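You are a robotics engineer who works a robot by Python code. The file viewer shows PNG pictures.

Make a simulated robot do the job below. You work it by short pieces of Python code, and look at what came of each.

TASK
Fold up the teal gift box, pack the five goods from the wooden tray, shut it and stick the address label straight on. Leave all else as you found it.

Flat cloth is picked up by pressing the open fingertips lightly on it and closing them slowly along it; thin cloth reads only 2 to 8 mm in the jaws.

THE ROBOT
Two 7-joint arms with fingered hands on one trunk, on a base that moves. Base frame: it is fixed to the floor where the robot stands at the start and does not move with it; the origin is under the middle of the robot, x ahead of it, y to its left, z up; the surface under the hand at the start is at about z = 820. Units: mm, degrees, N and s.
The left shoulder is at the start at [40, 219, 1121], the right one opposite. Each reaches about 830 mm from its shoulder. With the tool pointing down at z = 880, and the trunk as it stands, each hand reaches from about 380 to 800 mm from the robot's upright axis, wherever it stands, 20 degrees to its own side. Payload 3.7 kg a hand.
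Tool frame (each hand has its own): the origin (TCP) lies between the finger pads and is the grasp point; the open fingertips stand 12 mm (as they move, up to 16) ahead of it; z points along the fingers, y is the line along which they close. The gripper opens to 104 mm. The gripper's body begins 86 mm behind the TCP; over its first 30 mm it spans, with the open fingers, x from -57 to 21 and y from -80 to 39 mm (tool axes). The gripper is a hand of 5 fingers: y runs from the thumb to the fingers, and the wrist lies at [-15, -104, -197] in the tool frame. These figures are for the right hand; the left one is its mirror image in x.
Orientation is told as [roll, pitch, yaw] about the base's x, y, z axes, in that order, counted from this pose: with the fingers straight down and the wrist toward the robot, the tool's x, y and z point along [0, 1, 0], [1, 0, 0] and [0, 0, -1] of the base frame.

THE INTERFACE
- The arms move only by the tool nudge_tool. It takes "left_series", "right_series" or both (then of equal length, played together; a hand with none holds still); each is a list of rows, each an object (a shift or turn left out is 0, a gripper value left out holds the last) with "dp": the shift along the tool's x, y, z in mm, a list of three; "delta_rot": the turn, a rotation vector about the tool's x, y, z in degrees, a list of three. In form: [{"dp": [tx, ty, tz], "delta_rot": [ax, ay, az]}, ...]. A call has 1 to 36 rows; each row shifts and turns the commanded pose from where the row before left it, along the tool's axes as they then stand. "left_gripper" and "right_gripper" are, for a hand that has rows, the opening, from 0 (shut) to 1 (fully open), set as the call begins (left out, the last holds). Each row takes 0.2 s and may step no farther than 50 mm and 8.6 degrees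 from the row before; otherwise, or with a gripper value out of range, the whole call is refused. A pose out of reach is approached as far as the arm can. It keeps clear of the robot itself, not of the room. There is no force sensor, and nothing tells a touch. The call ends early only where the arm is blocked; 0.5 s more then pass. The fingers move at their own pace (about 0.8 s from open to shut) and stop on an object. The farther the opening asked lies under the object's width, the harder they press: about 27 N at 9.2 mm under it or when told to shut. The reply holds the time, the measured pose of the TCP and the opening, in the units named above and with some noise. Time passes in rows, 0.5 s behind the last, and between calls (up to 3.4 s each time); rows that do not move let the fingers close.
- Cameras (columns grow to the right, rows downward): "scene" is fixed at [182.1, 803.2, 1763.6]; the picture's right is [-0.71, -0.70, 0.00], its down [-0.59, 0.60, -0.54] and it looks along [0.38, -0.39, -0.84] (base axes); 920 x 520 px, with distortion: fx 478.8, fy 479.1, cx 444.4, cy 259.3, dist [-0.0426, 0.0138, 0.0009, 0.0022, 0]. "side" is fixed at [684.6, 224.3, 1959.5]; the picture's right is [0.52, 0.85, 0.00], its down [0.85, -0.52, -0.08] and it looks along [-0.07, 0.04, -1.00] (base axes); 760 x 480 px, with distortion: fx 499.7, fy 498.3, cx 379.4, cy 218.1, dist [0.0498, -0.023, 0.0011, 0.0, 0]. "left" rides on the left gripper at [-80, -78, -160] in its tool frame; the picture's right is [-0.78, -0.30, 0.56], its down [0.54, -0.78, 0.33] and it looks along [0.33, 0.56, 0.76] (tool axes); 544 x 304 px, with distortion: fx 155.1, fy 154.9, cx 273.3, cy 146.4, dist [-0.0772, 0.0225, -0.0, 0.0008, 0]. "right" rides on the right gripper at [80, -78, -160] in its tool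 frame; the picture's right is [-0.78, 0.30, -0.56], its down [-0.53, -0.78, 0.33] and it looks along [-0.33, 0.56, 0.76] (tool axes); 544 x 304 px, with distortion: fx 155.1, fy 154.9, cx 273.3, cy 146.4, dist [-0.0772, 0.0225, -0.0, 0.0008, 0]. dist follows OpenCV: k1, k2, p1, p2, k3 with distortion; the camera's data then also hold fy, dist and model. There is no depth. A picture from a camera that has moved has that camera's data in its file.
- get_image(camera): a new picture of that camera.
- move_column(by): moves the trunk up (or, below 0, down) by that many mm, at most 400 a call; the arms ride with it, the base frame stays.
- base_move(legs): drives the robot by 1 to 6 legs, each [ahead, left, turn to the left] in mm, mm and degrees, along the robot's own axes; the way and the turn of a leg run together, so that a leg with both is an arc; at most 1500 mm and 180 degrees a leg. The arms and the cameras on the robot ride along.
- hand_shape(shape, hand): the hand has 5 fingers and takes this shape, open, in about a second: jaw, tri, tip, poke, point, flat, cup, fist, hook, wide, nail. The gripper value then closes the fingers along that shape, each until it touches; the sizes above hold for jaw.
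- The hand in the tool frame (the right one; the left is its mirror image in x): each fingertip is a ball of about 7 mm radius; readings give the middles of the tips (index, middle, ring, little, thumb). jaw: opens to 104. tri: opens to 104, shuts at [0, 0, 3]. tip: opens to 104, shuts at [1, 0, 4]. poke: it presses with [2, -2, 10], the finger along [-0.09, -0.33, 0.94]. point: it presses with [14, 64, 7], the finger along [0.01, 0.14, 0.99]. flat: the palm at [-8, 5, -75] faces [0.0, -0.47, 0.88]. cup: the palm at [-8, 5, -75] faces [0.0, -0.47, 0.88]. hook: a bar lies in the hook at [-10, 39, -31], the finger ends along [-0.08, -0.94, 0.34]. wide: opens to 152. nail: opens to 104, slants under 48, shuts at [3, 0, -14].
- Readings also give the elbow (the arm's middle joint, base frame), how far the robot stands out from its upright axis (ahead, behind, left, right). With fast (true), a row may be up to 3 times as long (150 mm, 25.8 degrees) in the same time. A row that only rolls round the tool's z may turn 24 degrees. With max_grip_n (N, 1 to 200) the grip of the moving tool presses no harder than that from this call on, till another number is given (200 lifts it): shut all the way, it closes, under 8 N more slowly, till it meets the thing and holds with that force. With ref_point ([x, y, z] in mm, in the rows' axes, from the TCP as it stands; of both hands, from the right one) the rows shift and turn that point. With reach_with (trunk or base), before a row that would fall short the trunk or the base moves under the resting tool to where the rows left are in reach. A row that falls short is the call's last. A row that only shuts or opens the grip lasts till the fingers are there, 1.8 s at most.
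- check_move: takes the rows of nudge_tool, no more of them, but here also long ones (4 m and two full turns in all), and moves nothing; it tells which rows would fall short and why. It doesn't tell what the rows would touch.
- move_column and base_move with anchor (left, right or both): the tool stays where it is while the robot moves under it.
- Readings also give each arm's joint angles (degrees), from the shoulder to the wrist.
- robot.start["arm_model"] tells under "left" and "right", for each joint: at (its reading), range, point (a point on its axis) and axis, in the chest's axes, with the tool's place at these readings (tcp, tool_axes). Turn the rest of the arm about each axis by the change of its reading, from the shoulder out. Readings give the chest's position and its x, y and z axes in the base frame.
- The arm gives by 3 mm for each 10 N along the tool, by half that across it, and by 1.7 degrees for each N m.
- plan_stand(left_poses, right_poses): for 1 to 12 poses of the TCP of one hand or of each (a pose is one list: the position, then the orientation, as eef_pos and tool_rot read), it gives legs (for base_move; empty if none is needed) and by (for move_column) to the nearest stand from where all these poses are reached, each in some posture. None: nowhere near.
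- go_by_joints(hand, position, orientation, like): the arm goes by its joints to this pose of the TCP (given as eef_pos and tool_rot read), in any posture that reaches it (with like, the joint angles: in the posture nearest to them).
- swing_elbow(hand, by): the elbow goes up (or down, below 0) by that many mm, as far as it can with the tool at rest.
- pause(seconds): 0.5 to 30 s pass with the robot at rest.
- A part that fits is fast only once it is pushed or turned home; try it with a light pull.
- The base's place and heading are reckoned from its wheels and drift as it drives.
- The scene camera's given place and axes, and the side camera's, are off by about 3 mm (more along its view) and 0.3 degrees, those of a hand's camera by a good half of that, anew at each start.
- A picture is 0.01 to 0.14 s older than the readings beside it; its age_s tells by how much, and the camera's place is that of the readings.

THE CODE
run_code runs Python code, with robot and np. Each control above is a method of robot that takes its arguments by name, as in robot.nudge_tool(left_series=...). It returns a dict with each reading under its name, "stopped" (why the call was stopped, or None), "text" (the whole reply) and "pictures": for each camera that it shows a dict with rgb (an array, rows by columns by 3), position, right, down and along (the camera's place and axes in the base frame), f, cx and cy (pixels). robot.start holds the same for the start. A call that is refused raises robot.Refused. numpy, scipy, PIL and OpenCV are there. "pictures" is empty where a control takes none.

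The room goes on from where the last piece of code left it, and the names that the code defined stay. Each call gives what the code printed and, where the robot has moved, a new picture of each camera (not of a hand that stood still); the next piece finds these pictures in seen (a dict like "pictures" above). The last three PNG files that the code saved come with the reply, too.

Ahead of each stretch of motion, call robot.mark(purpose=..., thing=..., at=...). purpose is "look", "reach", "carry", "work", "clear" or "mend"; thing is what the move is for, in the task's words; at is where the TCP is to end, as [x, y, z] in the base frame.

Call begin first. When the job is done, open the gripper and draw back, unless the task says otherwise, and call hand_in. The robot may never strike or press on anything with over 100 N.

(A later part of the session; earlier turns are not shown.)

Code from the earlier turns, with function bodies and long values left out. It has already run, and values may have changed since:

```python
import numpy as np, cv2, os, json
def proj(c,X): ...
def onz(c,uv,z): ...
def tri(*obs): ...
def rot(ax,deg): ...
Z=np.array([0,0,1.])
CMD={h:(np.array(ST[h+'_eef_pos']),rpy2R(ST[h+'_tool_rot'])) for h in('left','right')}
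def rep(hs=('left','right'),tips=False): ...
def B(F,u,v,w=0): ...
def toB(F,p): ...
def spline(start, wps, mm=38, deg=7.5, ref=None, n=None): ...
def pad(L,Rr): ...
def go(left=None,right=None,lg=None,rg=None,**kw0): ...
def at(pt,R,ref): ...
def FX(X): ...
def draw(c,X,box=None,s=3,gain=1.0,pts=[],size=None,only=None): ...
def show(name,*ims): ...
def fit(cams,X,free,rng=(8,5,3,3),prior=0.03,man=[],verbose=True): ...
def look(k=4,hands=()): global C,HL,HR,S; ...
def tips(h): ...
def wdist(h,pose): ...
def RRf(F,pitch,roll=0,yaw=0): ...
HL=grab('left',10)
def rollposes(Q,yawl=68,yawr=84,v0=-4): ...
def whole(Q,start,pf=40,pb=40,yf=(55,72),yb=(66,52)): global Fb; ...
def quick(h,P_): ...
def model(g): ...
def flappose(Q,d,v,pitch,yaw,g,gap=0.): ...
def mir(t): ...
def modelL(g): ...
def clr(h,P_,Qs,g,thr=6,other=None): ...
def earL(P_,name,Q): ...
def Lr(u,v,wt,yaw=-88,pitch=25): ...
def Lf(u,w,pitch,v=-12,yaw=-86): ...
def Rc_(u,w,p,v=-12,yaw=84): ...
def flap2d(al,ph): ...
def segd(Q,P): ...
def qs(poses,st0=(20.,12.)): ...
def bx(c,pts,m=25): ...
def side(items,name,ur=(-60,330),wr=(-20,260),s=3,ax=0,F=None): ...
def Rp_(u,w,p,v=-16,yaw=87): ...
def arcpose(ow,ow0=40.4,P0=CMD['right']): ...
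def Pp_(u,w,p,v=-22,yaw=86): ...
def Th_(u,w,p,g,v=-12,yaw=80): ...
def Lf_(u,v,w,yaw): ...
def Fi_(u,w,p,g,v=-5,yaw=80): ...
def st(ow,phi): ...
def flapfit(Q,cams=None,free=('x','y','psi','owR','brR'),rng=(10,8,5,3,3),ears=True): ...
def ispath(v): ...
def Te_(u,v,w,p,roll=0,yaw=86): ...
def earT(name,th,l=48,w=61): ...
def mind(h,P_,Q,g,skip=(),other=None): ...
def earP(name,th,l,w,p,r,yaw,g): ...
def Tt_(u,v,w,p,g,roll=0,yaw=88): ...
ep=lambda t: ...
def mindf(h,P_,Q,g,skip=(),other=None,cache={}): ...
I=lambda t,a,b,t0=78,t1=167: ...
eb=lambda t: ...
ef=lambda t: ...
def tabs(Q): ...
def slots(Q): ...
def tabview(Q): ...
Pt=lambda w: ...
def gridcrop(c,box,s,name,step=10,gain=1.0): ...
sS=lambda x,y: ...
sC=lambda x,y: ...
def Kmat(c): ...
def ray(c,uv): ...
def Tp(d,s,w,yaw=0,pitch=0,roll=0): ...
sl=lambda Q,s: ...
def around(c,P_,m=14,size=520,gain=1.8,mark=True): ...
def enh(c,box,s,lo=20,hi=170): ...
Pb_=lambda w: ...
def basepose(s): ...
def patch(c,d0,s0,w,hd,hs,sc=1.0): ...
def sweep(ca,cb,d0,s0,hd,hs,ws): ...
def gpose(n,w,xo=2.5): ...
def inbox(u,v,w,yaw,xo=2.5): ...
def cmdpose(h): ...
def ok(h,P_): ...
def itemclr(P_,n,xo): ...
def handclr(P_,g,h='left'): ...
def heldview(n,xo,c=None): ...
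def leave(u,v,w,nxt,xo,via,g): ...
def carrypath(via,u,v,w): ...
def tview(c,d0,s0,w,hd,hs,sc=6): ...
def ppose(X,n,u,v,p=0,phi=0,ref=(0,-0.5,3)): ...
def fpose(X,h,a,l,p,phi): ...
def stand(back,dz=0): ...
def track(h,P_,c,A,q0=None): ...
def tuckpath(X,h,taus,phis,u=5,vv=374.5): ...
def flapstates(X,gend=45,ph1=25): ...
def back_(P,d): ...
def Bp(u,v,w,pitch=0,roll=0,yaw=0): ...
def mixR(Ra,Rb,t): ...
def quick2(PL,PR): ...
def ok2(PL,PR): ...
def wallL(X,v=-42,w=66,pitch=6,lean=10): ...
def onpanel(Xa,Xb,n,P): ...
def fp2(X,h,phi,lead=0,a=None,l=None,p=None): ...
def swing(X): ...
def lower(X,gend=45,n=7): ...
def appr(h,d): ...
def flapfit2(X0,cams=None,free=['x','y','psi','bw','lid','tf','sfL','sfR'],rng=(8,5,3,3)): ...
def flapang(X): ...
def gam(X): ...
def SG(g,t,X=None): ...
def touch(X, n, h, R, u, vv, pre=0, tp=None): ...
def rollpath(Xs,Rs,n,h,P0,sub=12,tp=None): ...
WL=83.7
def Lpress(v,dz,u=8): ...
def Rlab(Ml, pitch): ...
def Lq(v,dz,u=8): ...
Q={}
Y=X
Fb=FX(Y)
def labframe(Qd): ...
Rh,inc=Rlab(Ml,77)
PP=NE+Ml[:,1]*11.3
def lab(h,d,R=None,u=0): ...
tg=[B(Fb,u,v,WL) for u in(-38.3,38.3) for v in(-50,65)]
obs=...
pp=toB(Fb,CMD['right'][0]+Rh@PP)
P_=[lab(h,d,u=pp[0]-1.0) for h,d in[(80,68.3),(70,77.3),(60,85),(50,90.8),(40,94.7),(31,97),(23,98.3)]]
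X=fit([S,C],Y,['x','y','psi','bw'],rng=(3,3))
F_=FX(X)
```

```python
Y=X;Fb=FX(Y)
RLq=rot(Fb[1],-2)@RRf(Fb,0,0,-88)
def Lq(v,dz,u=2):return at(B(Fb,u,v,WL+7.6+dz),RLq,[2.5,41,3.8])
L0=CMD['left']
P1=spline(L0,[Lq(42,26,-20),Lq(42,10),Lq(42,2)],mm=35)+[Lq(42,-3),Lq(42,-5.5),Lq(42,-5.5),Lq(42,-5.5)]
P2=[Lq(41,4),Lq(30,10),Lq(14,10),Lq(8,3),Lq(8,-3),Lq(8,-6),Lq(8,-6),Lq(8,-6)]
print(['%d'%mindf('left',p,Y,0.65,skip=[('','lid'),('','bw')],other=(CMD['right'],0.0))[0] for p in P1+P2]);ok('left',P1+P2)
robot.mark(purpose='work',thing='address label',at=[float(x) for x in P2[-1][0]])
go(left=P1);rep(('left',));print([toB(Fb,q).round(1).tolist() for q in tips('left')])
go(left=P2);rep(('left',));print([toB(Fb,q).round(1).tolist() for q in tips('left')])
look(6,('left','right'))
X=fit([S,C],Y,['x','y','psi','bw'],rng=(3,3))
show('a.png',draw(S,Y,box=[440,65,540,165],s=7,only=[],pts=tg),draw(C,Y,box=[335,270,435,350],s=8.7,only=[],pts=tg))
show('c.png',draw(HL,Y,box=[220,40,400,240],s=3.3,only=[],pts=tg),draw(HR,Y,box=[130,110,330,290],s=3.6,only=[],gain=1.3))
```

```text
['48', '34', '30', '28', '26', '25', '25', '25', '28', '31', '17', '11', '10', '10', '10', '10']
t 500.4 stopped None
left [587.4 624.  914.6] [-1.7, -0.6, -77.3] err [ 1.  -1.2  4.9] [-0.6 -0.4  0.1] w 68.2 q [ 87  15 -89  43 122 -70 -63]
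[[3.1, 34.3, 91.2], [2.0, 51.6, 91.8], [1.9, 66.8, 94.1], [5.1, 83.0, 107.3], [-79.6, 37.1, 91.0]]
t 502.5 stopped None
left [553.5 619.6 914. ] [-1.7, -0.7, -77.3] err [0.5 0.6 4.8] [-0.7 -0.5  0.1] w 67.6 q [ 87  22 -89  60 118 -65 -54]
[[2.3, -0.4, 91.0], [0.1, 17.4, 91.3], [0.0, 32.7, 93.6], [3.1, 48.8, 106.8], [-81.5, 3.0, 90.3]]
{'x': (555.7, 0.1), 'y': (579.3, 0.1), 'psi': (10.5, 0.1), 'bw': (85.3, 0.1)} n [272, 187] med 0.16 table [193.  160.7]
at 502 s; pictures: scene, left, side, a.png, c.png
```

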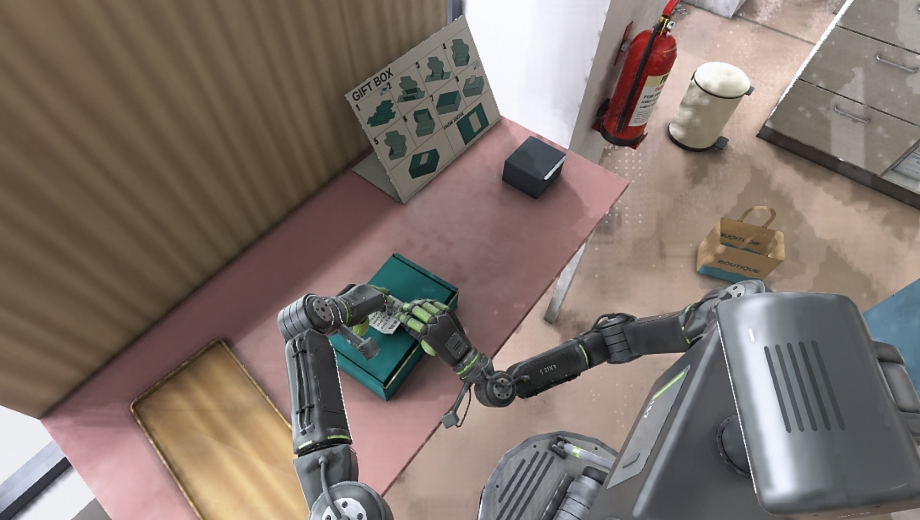

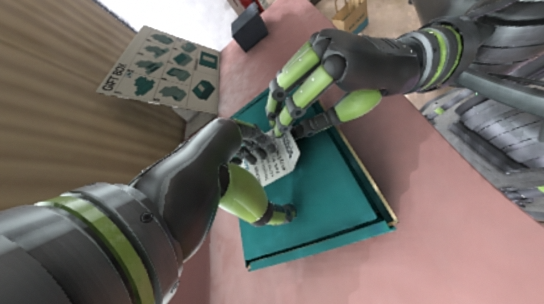

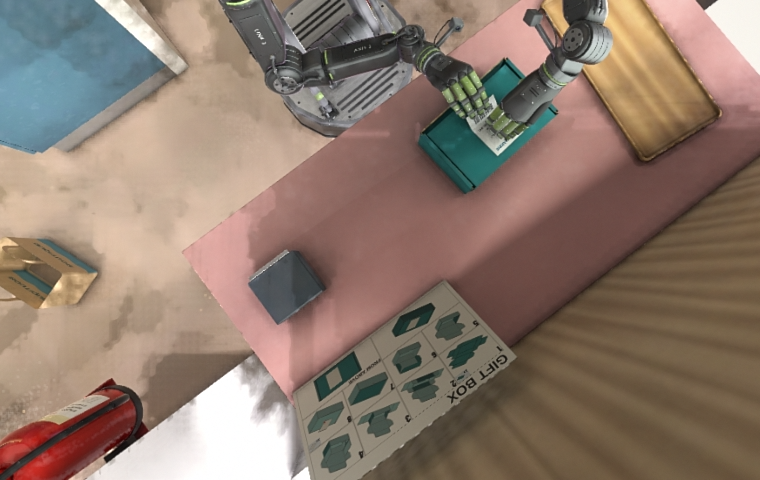

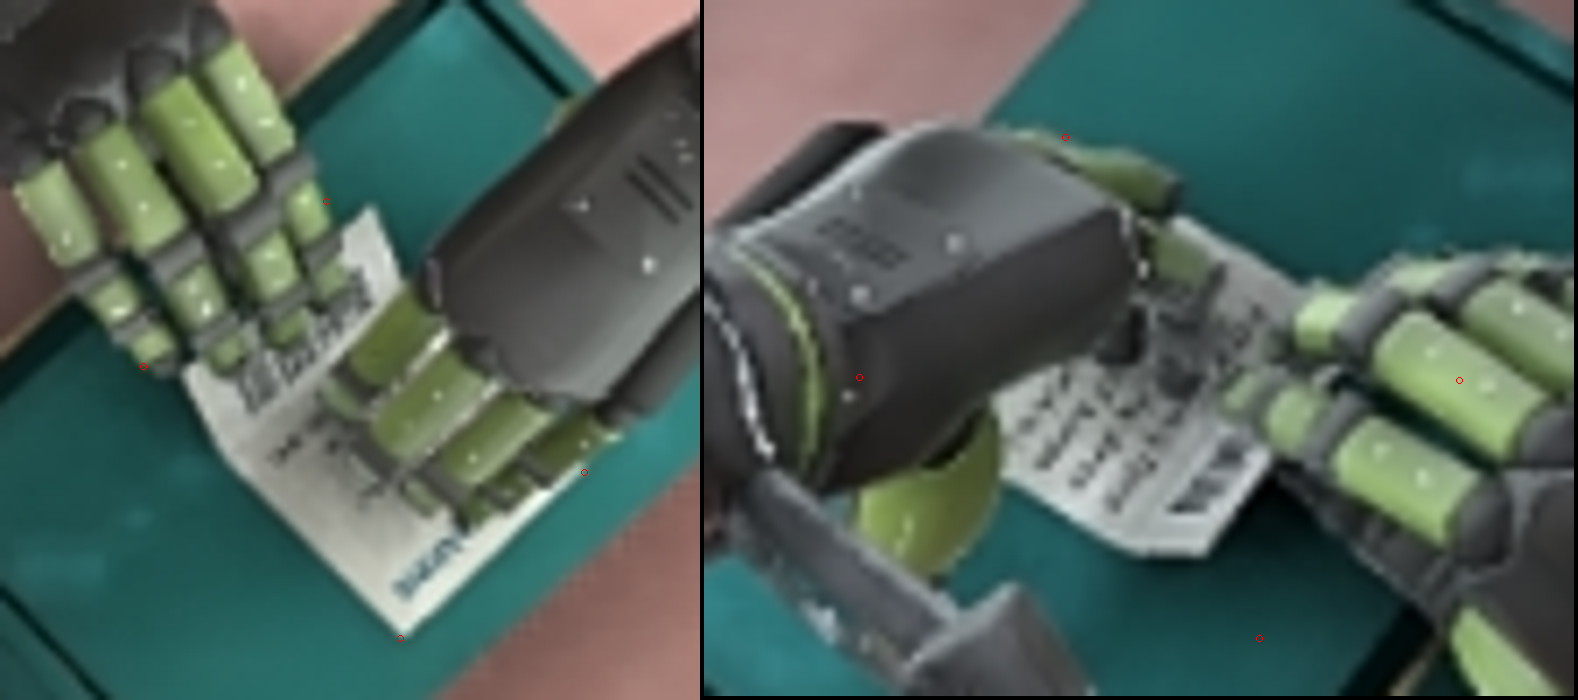

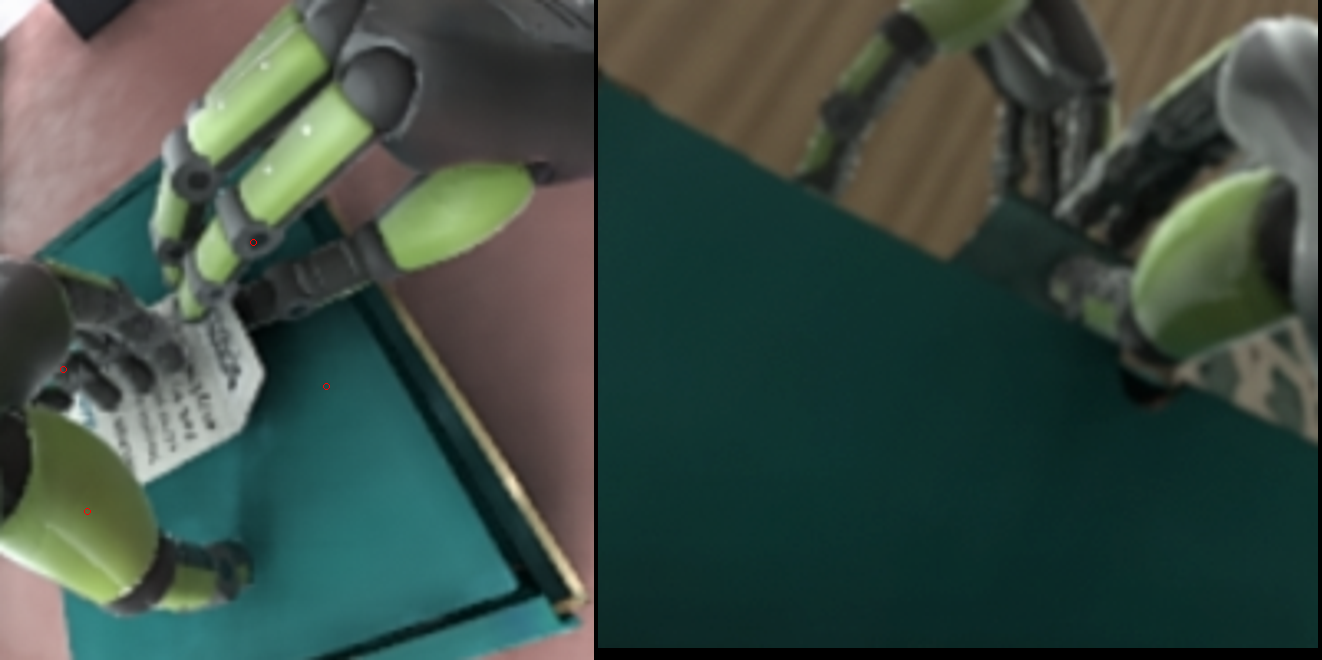

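```python
R0=CMD['right'];Ru=(R0[0]+R0[1][:,1]*7,R0[1])
PR=[(R0[0]+R0[1][:,1]*4,R0[1]),Ru,Ru]+[(Ru[0]-Fb[2]*d,R0[1]) for d in(3,6,9,12)]
print(mindf('right',Ru,Y,0.3,other=(CMD['left'],0.65)));ok2([Lq(8,-8.5)],PR)
robot.mark(purpose='clear',thing='address label',at=[float(x) for x in Ru[0]-Fb[2]*60])
go(left=[Lq(8,-8.5)],right=PR,rg=0.3);rep(tips=True);print([toB(Fb,q).round(1).tolist() for q in tips('right')])
look(6,('left','right'))
X=fit([S,C],Y,['x','y','psi','bw'],rng=(4,3,3))
show('a.png',draw(S,Y,box=[440,65,540,165],s=7,only=[],pts=tg),draw(C,Y,box=[335,270,435,350],s=8.7,only=[],pts=tg))
show('c.png',draw(HL,Y,box=[240,90,360,210],s=5.5,only=[],pts=tg,gain=1.3),draw(HR,Y,box=[190,130,310,250],s=5.5,only=[],gain=1.6))
```

```text
(6.251626542262259, 'index-HAND')
t 504.3 stopped None
left [553.7 617.2 914.5] [-1.6, -1.2, -77.3] err [ 0.7 -1.8  7.8] [-1.2 -0.7  0.1] w 69.1 q [ 87  22 -89  60 118 -65 -54]
   tips [[-6.7, 41.4, 3.7], [10.8, 40.8, 4.2], [26.4, 40.4, 0.1], [42.0, 44.3, -13.5], [-0.2, -42.2, 3.2]]
right [516.6 569.3 940.3] [3.7, -77.3, 2.0] err [ 3.1 -0.8 -3.4] [ 0.  -0.3  0.1] w 31.8 q [ 21   9 -59  98 -89 -62  91]
   tips [[6.7, 22.7, 4.7], [-10.9, 23.1, 4.2], [-26.9, 23.3, 1.3], [-41.6, 24.7, -12.0], [-0.2, -25.0, 2.6]]
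[[-2.3, -30.6, 141.5], [15.2, -32.5, 141.8], [30.9, -36.7, 142.4], [44.5, -50.6, 146.4], [2.9, -43.6, 95.3]]
{'x': (554.5, 0.1), 'y': (578.6, 0.1), 'psi': (10.2, 0.1), 'bw': (85.1, 0.1)} n [270, 188] med 0.22 table [191.7 160.1]
at 504 s; pictures: scene, right, side, a.png, c.png
```

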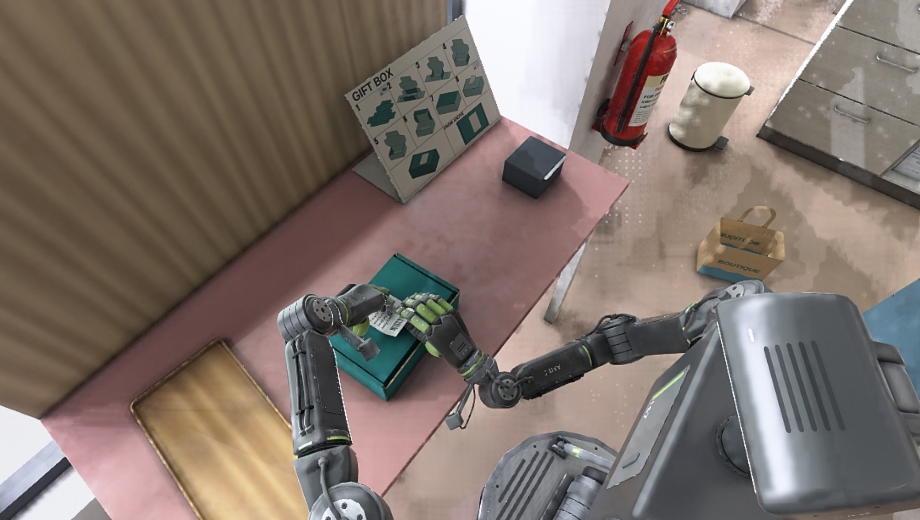

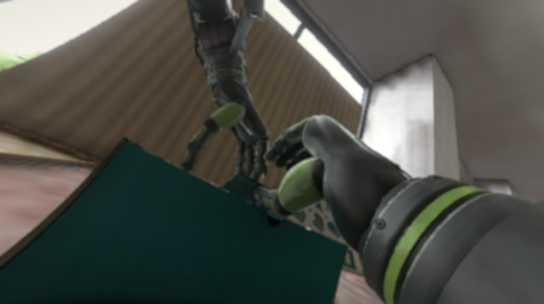

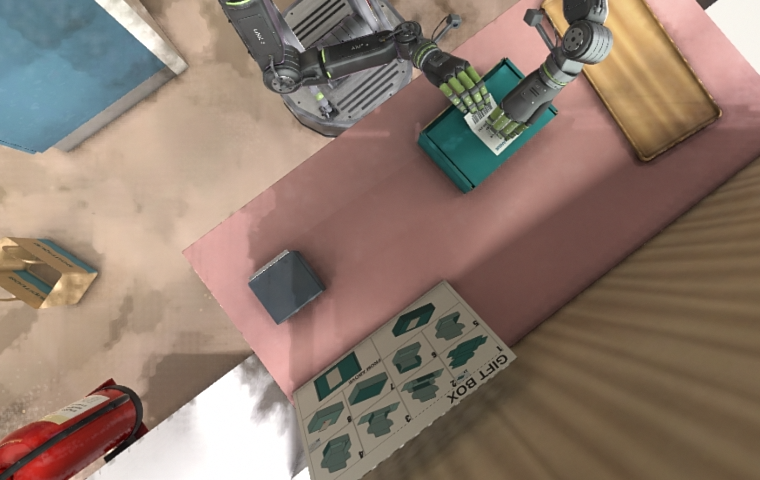

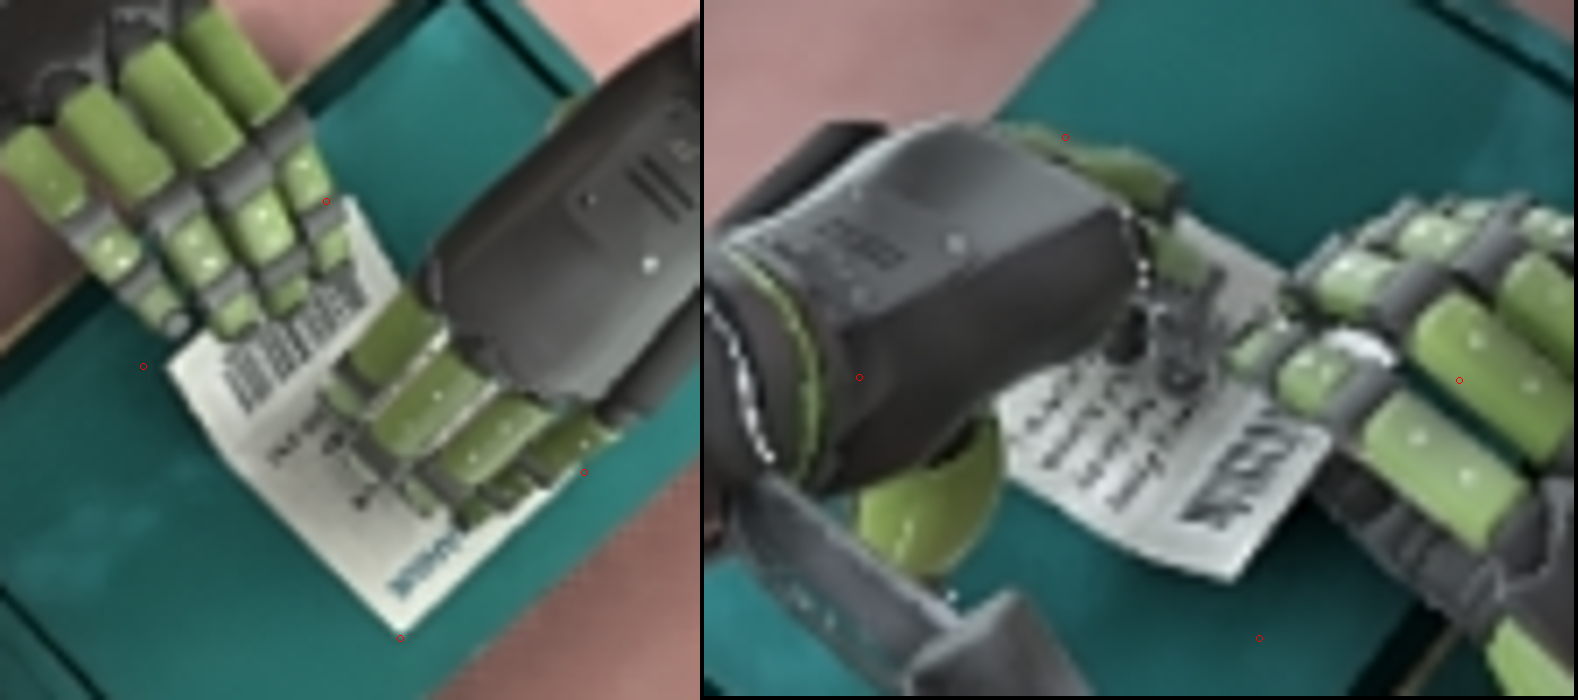

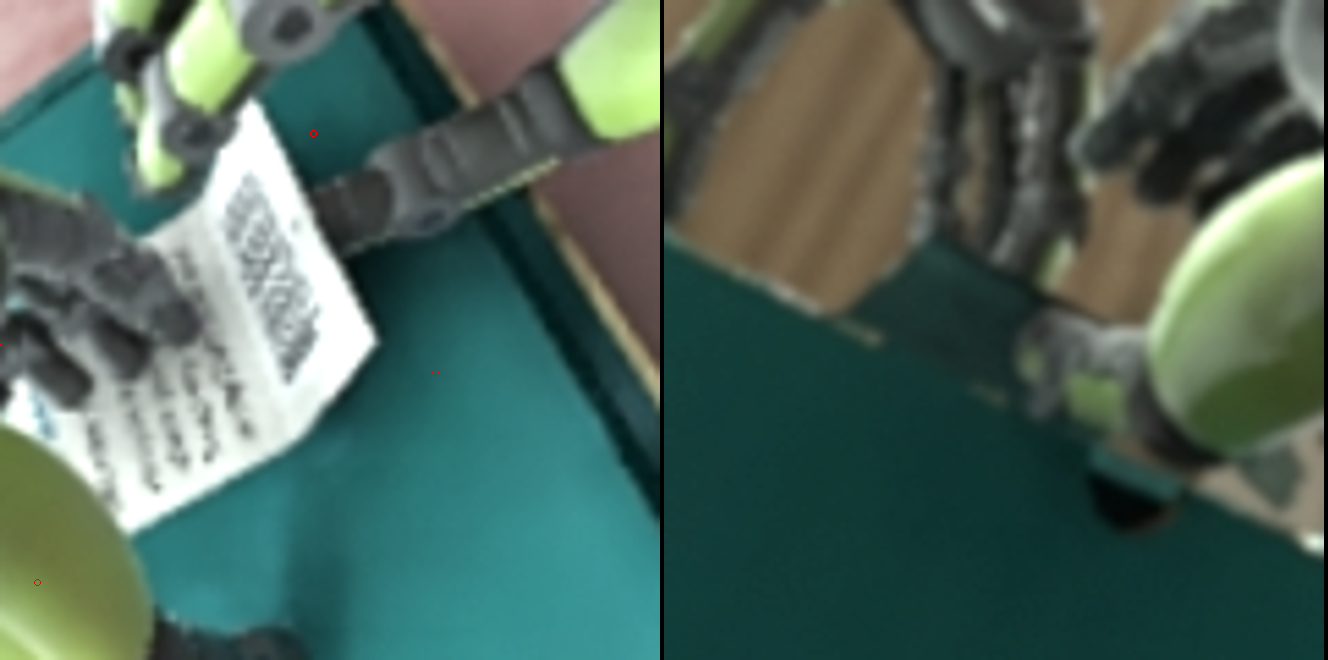

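```python
look(12,('left','right'))
nl,e=tri((S,np.array([489.8,92.5])),(C,np.array([395.2,336.4])));print(toB(Fb,nl).round(1),e)
print([toB(Fb,onz(S,np.array([463.1,117.4]),820+w)).round(1).tolist() for w in(100,105,110)])
print('far r',toB(Fb,onz(S,np.array([440+400/7-.5,65+634/7-.5]),820+84.5)).round(1),toB(FX(X),onz(S,np.array([440+400/7-.5,65+634/7-.5]),820+84.5)).round(1))
th=tips('right')[4];print(proj(HL,th),proj(HL,th+Z*7),proj(HL,nl))
gridcrop(HL,[265,100,345,170],13,'a.png',5,1.0);gridcrop(HR,[220,160,300,230],13,'b.png',5,2.0)
```

```text
[-37.1 -44.1 104.3] [array([-0.,  0.]), array([0., 0.])]
[[39.5, -43.1, 100.0], [41.1, -42.6, 105.0], [42.7, -42.1, 110.0]]
far r [37.9 63.6 84.5] [36.4 65.5 84.5]
[297.78456356 130.39591483] [295.41678107 127.91395402] [307.35782272 153.20713761]
at 504 s; pictures: a.png, b.png
```

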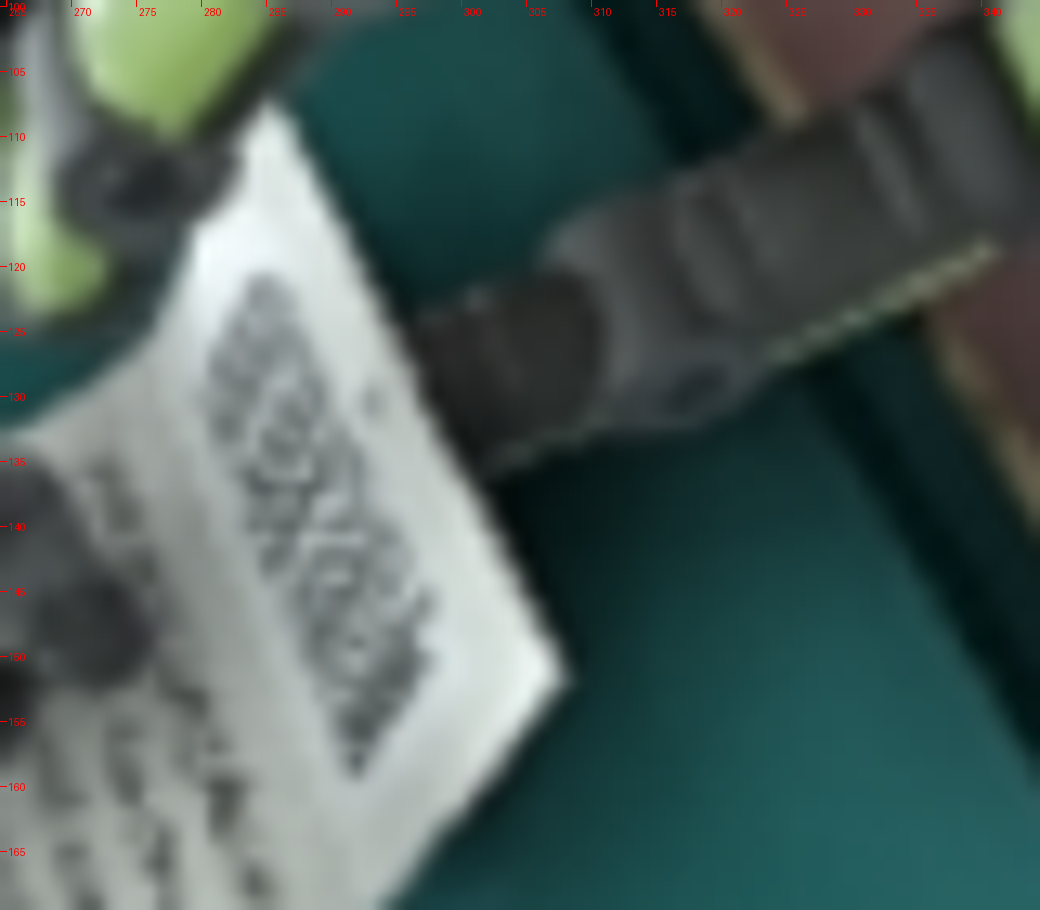

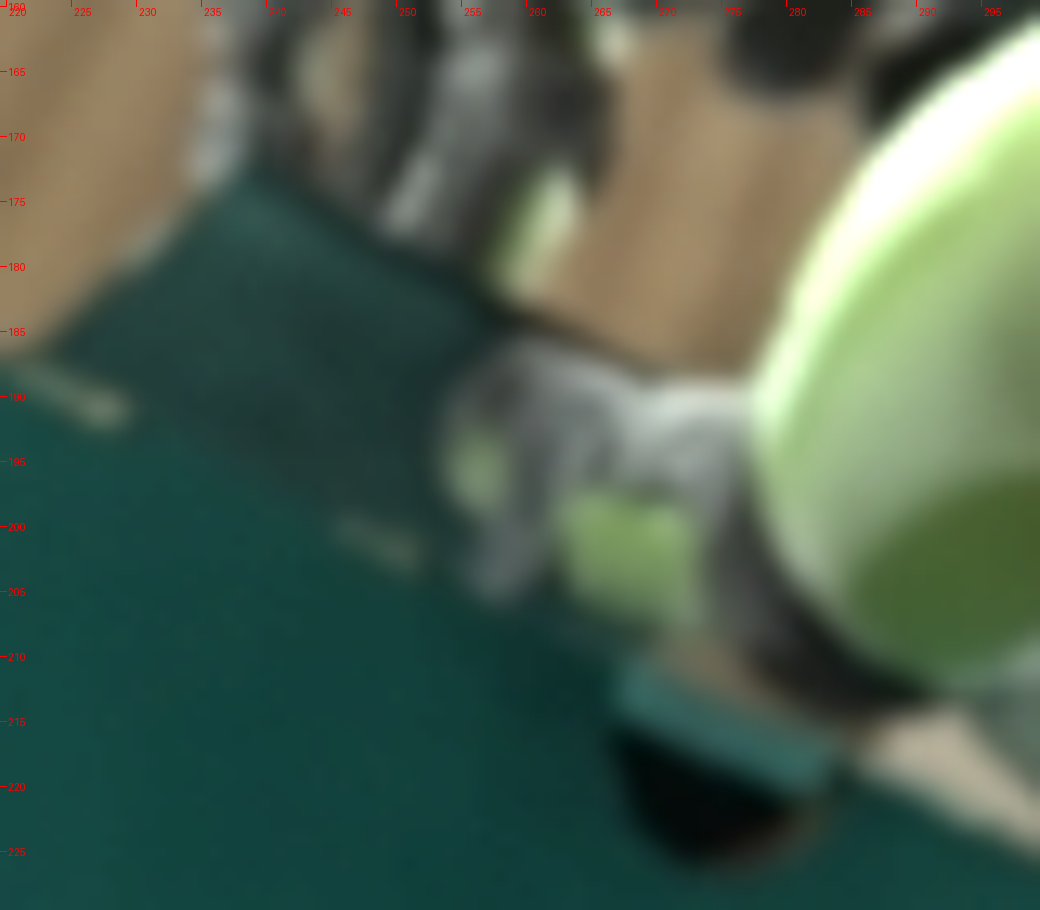

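```python
R0=CMD['right'];PR=[(R0[0]-Fb[2]*d,R0[1]) for d in(2.5,5,7.5,10)];ok('right',PR)
go(right=PR);rep(tips=True);print([toB(Fb,q).round(1).tolist() for q in tips('right')])
look(6,('left','right'))
X=fit([S,C],X,['x','y','psi','bw'],rng=(4,3,3))
show('a.png',draw(S,Y,box=[440,65,540,165],s=7,only=[],pts=tg),draw(C,Y,box=[335,270,435,350],s=8.7,only=[],pts=tg))
show('c.png',draw(HL,Y,box=[240,90,360,210],s=5.5,only=[],pts=tg,gain=1.1),draw(HR,Y,box=[190,130,310,250],s=5.5,only=[],gain=1.6))
```

```text
t 506.3 stopped None
left [552.6 616.7 914.7] [-1.6, -1.1, -77.3] err [-0.4 -2.3  8. ] [-1.1 -0.6  0.1] w 67.4 q [ 87  22 -89  60 118 -65 -55]
   tips [[-6.7, 41.4, 3.7], [10.8, 40.8, 4.2], [26.4, 40.4, 0.1], [42.0, 44.3, -13.5], [-0.2, -42.2, 3.2]]
right [502.8 567.4 944.9] [4.0, -77.1, 1.7] err [-0.9 -0.8  1.2] [ 0.1 -0.1  0.1] w 31.5 q [ 20   9 -59 100 -89 -63  89]
   tips [[6.7, 22.7, 4.7], [-10.9, 23.1, 4.2], [-26.9, 23.3, 1.3], [-41.6, 24.7, -12.0], [-0.6, -22.6, 3.1]]
[[-2.9, -44.4, 146.1], [14.6, -46.3, 146.3], [30.3, -50.5, 146.9], [43.9, -64.4, 151.0], [2.7, -56.6, 102.2]]
{'x': (554.2, 0.1), 'y': (578.4, 0.1), 'psi': (10.1, 0.1), 'bw': (85.0, 0.1)} n [268, 186] med 0.14 table [191.3 159.9]
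at 506 s; pictures: scene, right, side, a.png, c.png
```

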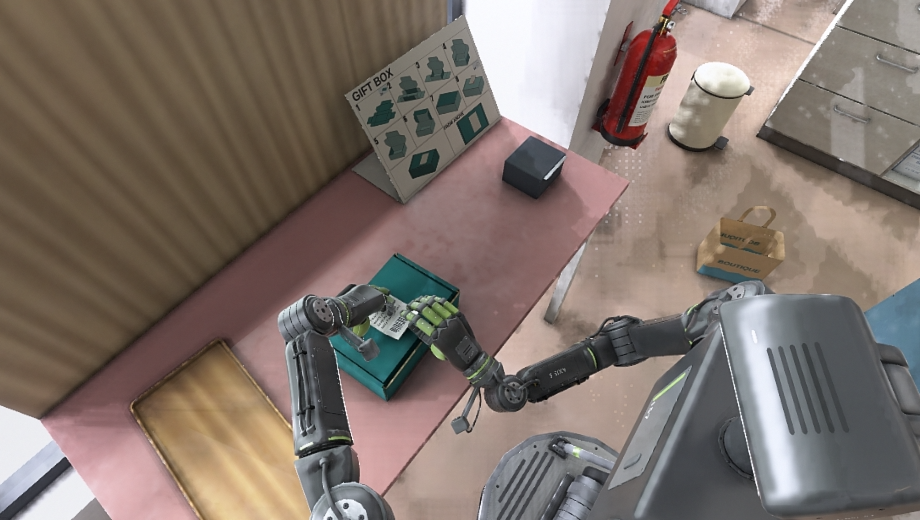

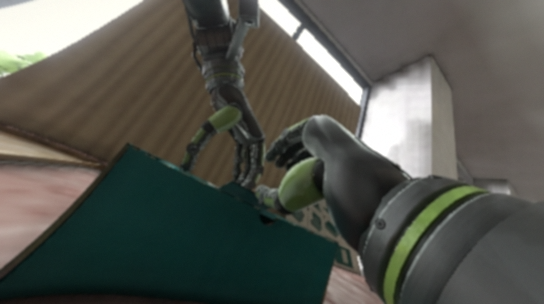

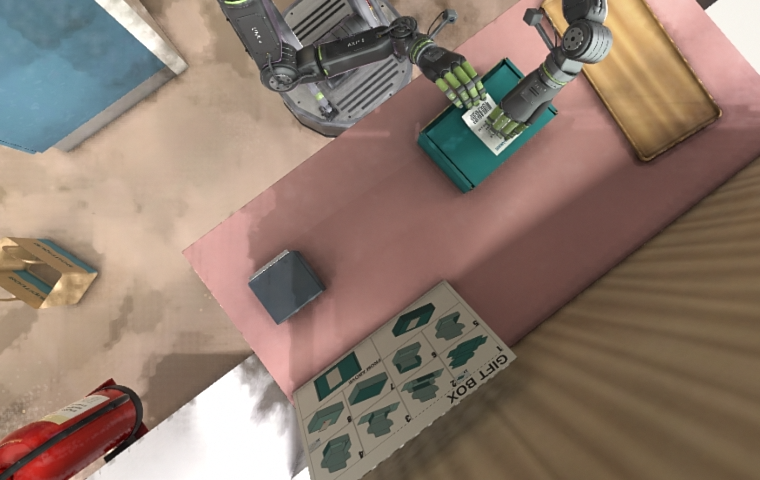

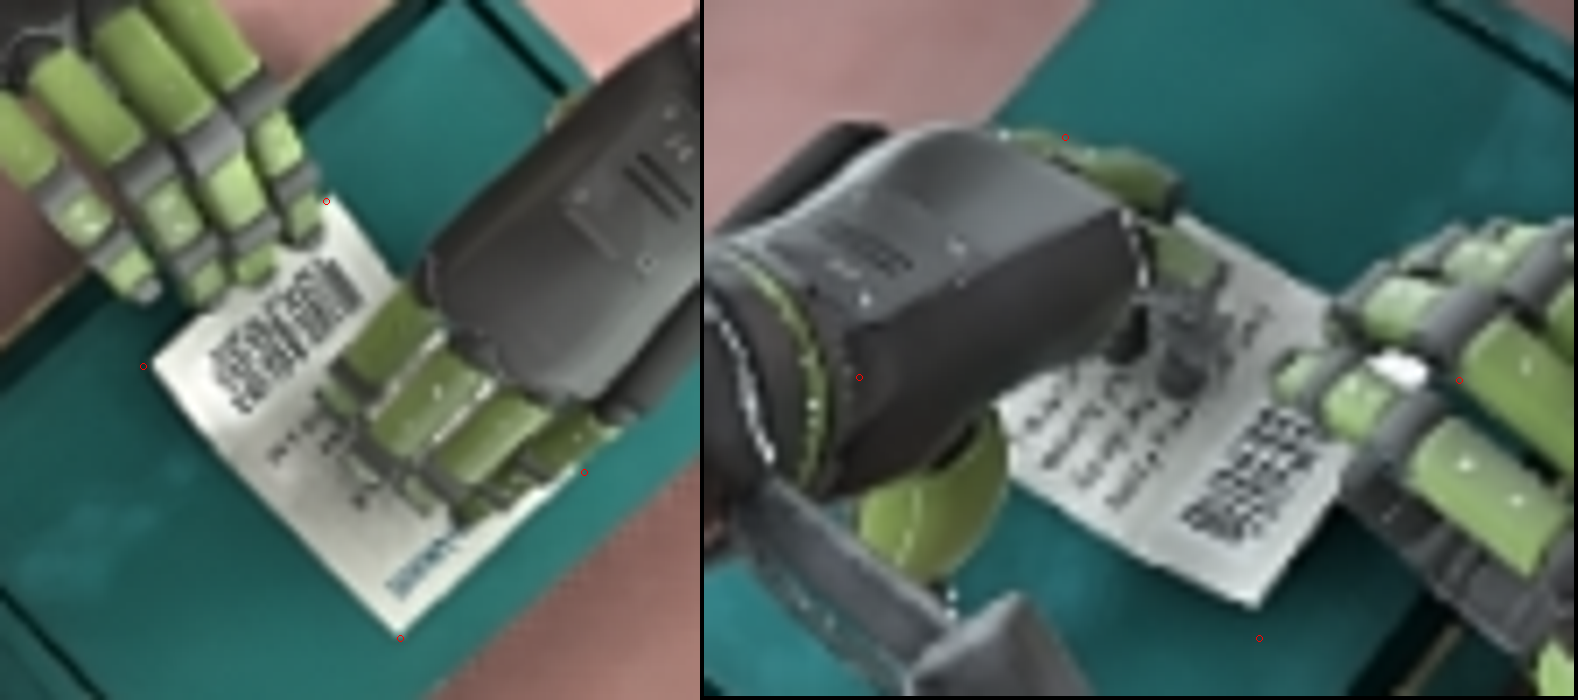

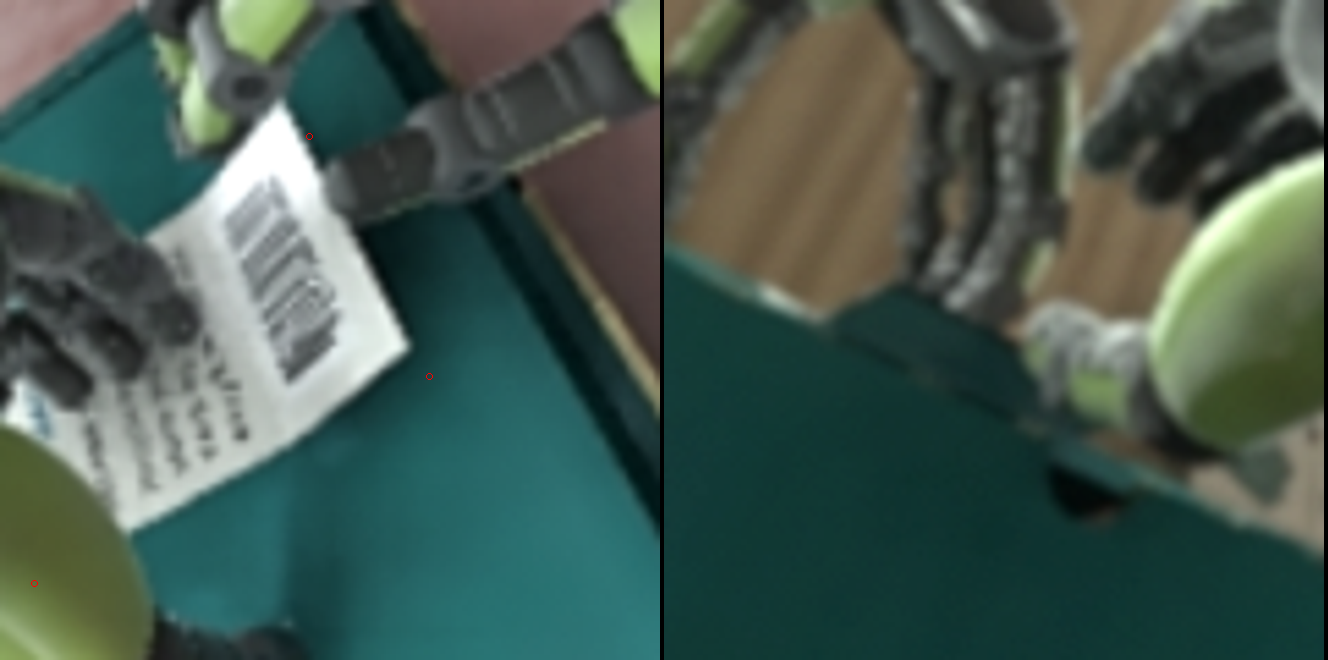

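```python
R0=CMD['right'];PR=[(R0[0]-Fb[2]*d+Z*z+Fb[1]*u,R0[1]) for d,z,u in((4,0,0),(9,0,0),(16,1,1),(26,4,5))];ok('right',PR)
go(right=PR);rep(tips=True)
look(6,('left','right'))
X=fit([S,C],X,['x','y','psi','bw'],rng=(4,3,3))
show('a.png',draw(S,Y,box=[440,65,540,165],s=7,only=[],pts=tg),draw(C,Y,box=[335,270,435,350],s=8.7,only=[],pts=tg))
show('c.png',draw(HL,Y,box=[240,90,360,210],s=5.5,only=[],pts=tg,gain=1.1),draw(HR,Y,box=[190,130,310,250],s=5.5,only=[],gain=1.6))
```

```text
t 507.5 stopped None
left [553.5 617.3 914.3] [-1.6, -1.1, -77.3] err [ 0.5 -1.7  7.6] [-1.1 -0.6  0.1] w 67.2 q [ 87  22 -89  60 118 -65 -55]
   tips [[-5.8, 40.4, 3.0], [10.8, 40.8, 4.2], [26.4, 40.4, 0.1], [42.0, 44.3, -13.5], [-0.2, -42.2, 3.2]]
right [478.7 558.6 947.6] [4.1, -77.1, 1.7] err [-0.3  0.1 -0.1] [ 0.1 -0.1  0.2] w 31.9 q [ 17  11 -60 106 -90 -64  87]
   tips [[6.7, 22.7, 4.7], [-10.9, 23.1, 4.2], [-26.9, 23.3, 1.3], [-41.6, 24.7, -12.0], [0.0, -24.0, 3.4]]
{'x': (554.2, 0.1), 'y': (578.4, 0.1), 'psi': (10.1, 0.1), 'bw': (85.0, 0.1)} n [274, 180] med 0.13 table [191.4 159.9]
at 508 s; pictures: scene, right, side, a.png, c.png
```

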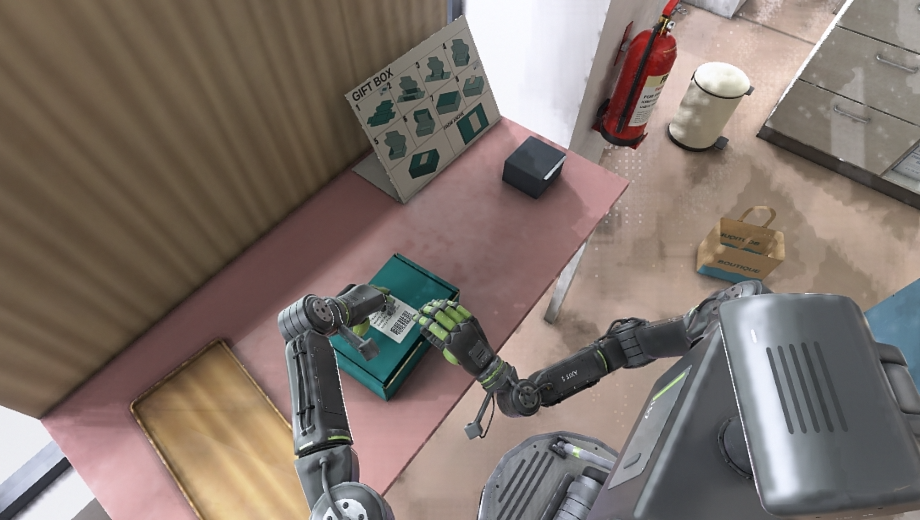

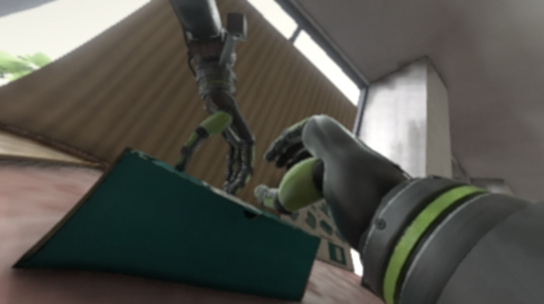

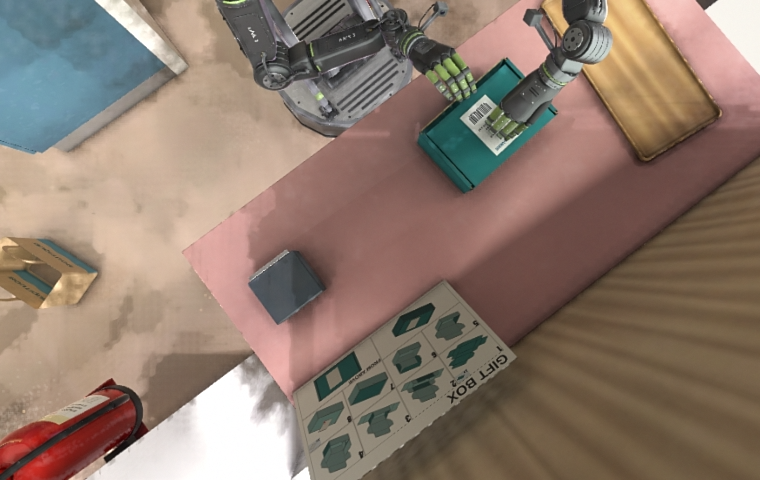

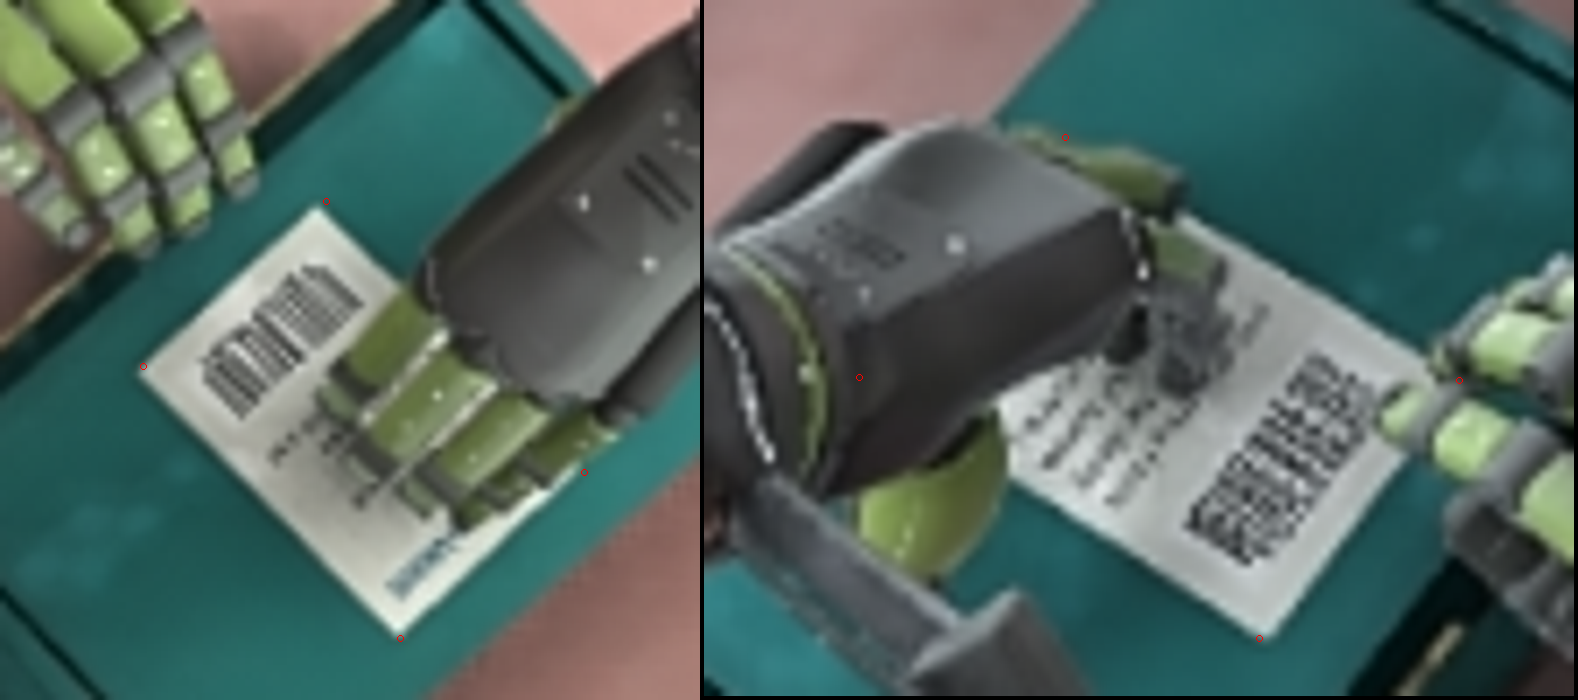

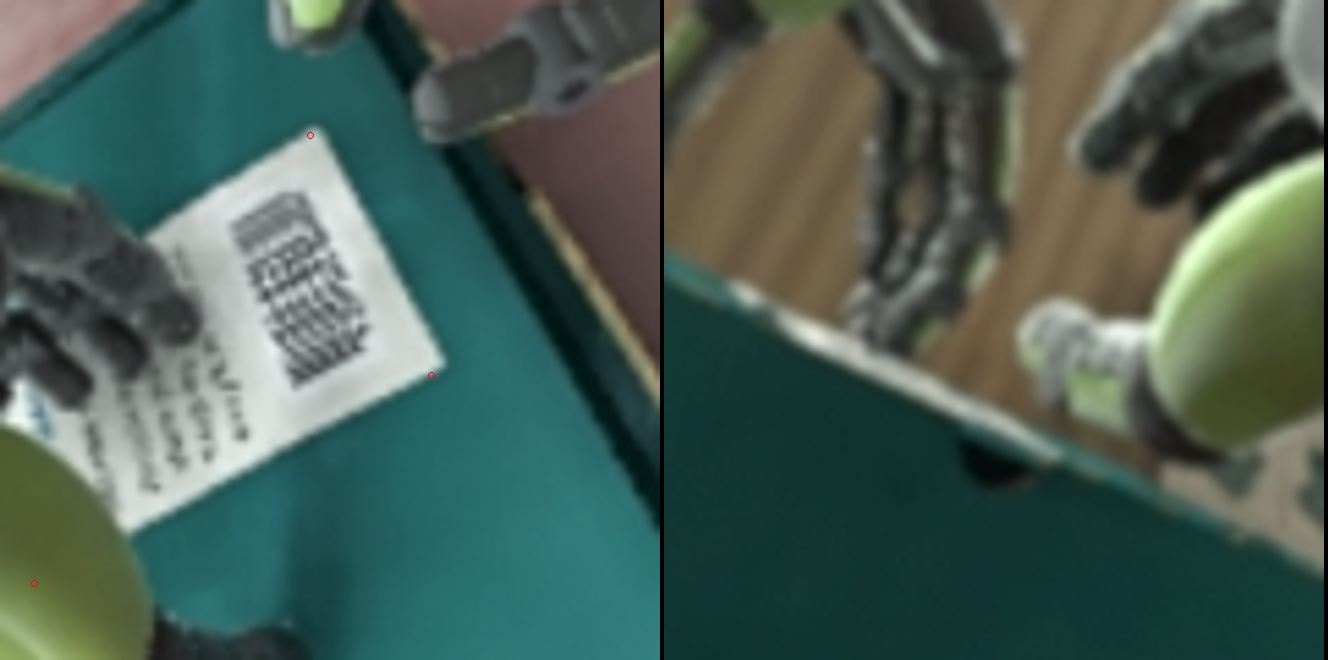

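```python
Y=X;Fb=FX(Y)
def Lw(v,dz):return at(B(Fb,-0.5,v,WL+7.3+dz),RLq,[2.5,0,3.8])
R0=CMD['right']
PR=spline(R0,[Bp(100,-110,155,66,0,3),Bp(250,-110,185,55,0,5)],mm=40)
L0=CMD['left']
P0=[Lq(8,2),Lq(5,10),(Lq(-8,12)[0]*.5+Lw(-8,12)[0]*.5,RLq),Lw(-24,11)]
P1=[Lw(-31,4),Lw(-31,-3),Lw(-31,-6),Lw(-31,-6),Lw(-31,-6)]
P2=[Lw(-30,4),Lw(-12,9),Lw(5,4),Lw(6,-3),Lw(6,-5),Lw(6,-5),Lw(7,4),Lw(25,9),Lw(41,4),Lw(42,-3),Lw(42,-5),Lw(42,-5)]
a,b=pad(P0+P1,PR);print(['%d %s'%mindf('left',l,Y,0.3,skip=[('','lid'),('','bw')],other=(r,0.6)) for l,r in zip(a,b)],round(wdist('left',Lw(42,0))));ok2(P0+P1+P2,PR)
robot.mark(purpose='work',thing='address label',at=[float(x) for x in P2[-1][0]])
go(left=P0[:2],right=PR[:2]);go(left=P0[2:]+P1,right=PR[2:],lg=0.3,rg=0.8);rep(('left',));print([toB(Fb,q).round(1).tolist() for q in tips('left')])
go(left=P2);rep();print([toB(Fb,q).round(1).tolist() for q in tips('left')])
```

```text
['43 thumb-sfL', '46 thumb-sfL', '48 indextip-tf', '34 indextip-tf', '25 indextip-tf', '23 index-tf', '22 index-tf', '22 index-tf', '22 index-tf'] 592
t 511.5 stopped None
left [521.8 568.1 913.4] [-1.7, -0.5, -77.3] err [ 0.5 -4.8  4.5] [-0.5 -0.4  0.1] w 30.6 q [ 88  22 -92  72 115 -59 -44]
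[[26.7, -39.0, 89.8], [25.7, -21.8, 89.5], [26.2, -6.1, 91.3], [27.1, 9.7, 104.8], [-18.7, -35.5, 89.4]]
t 514.1 stopped None
left [593.8 582.4 915.4] [-1.8, -0.3, -77.4] err [ 0.6 -3.3  5.5] [-0.3 -0.3  0. ] w 31.2 q [ 87   8 -87  38 119 -70 -61]
right [ 489.8  312.4 1002.9] [0.6, -55.3, 14.7] err [ 0.2 -0.6 -2.1] [ 0.4 -0.2  0.1] w 83.1 q [  6  73 -28 142 -29 -50  91]
[[25.1, 34.3, 91.7], [24.0, 51.6, 92.5], [24.8, 67.3, 93.2], [25.7, 83.1, 106.6], [-20.2, 37.9, 91.5]]
at 514 s; pictures: scene, right, left, side
```

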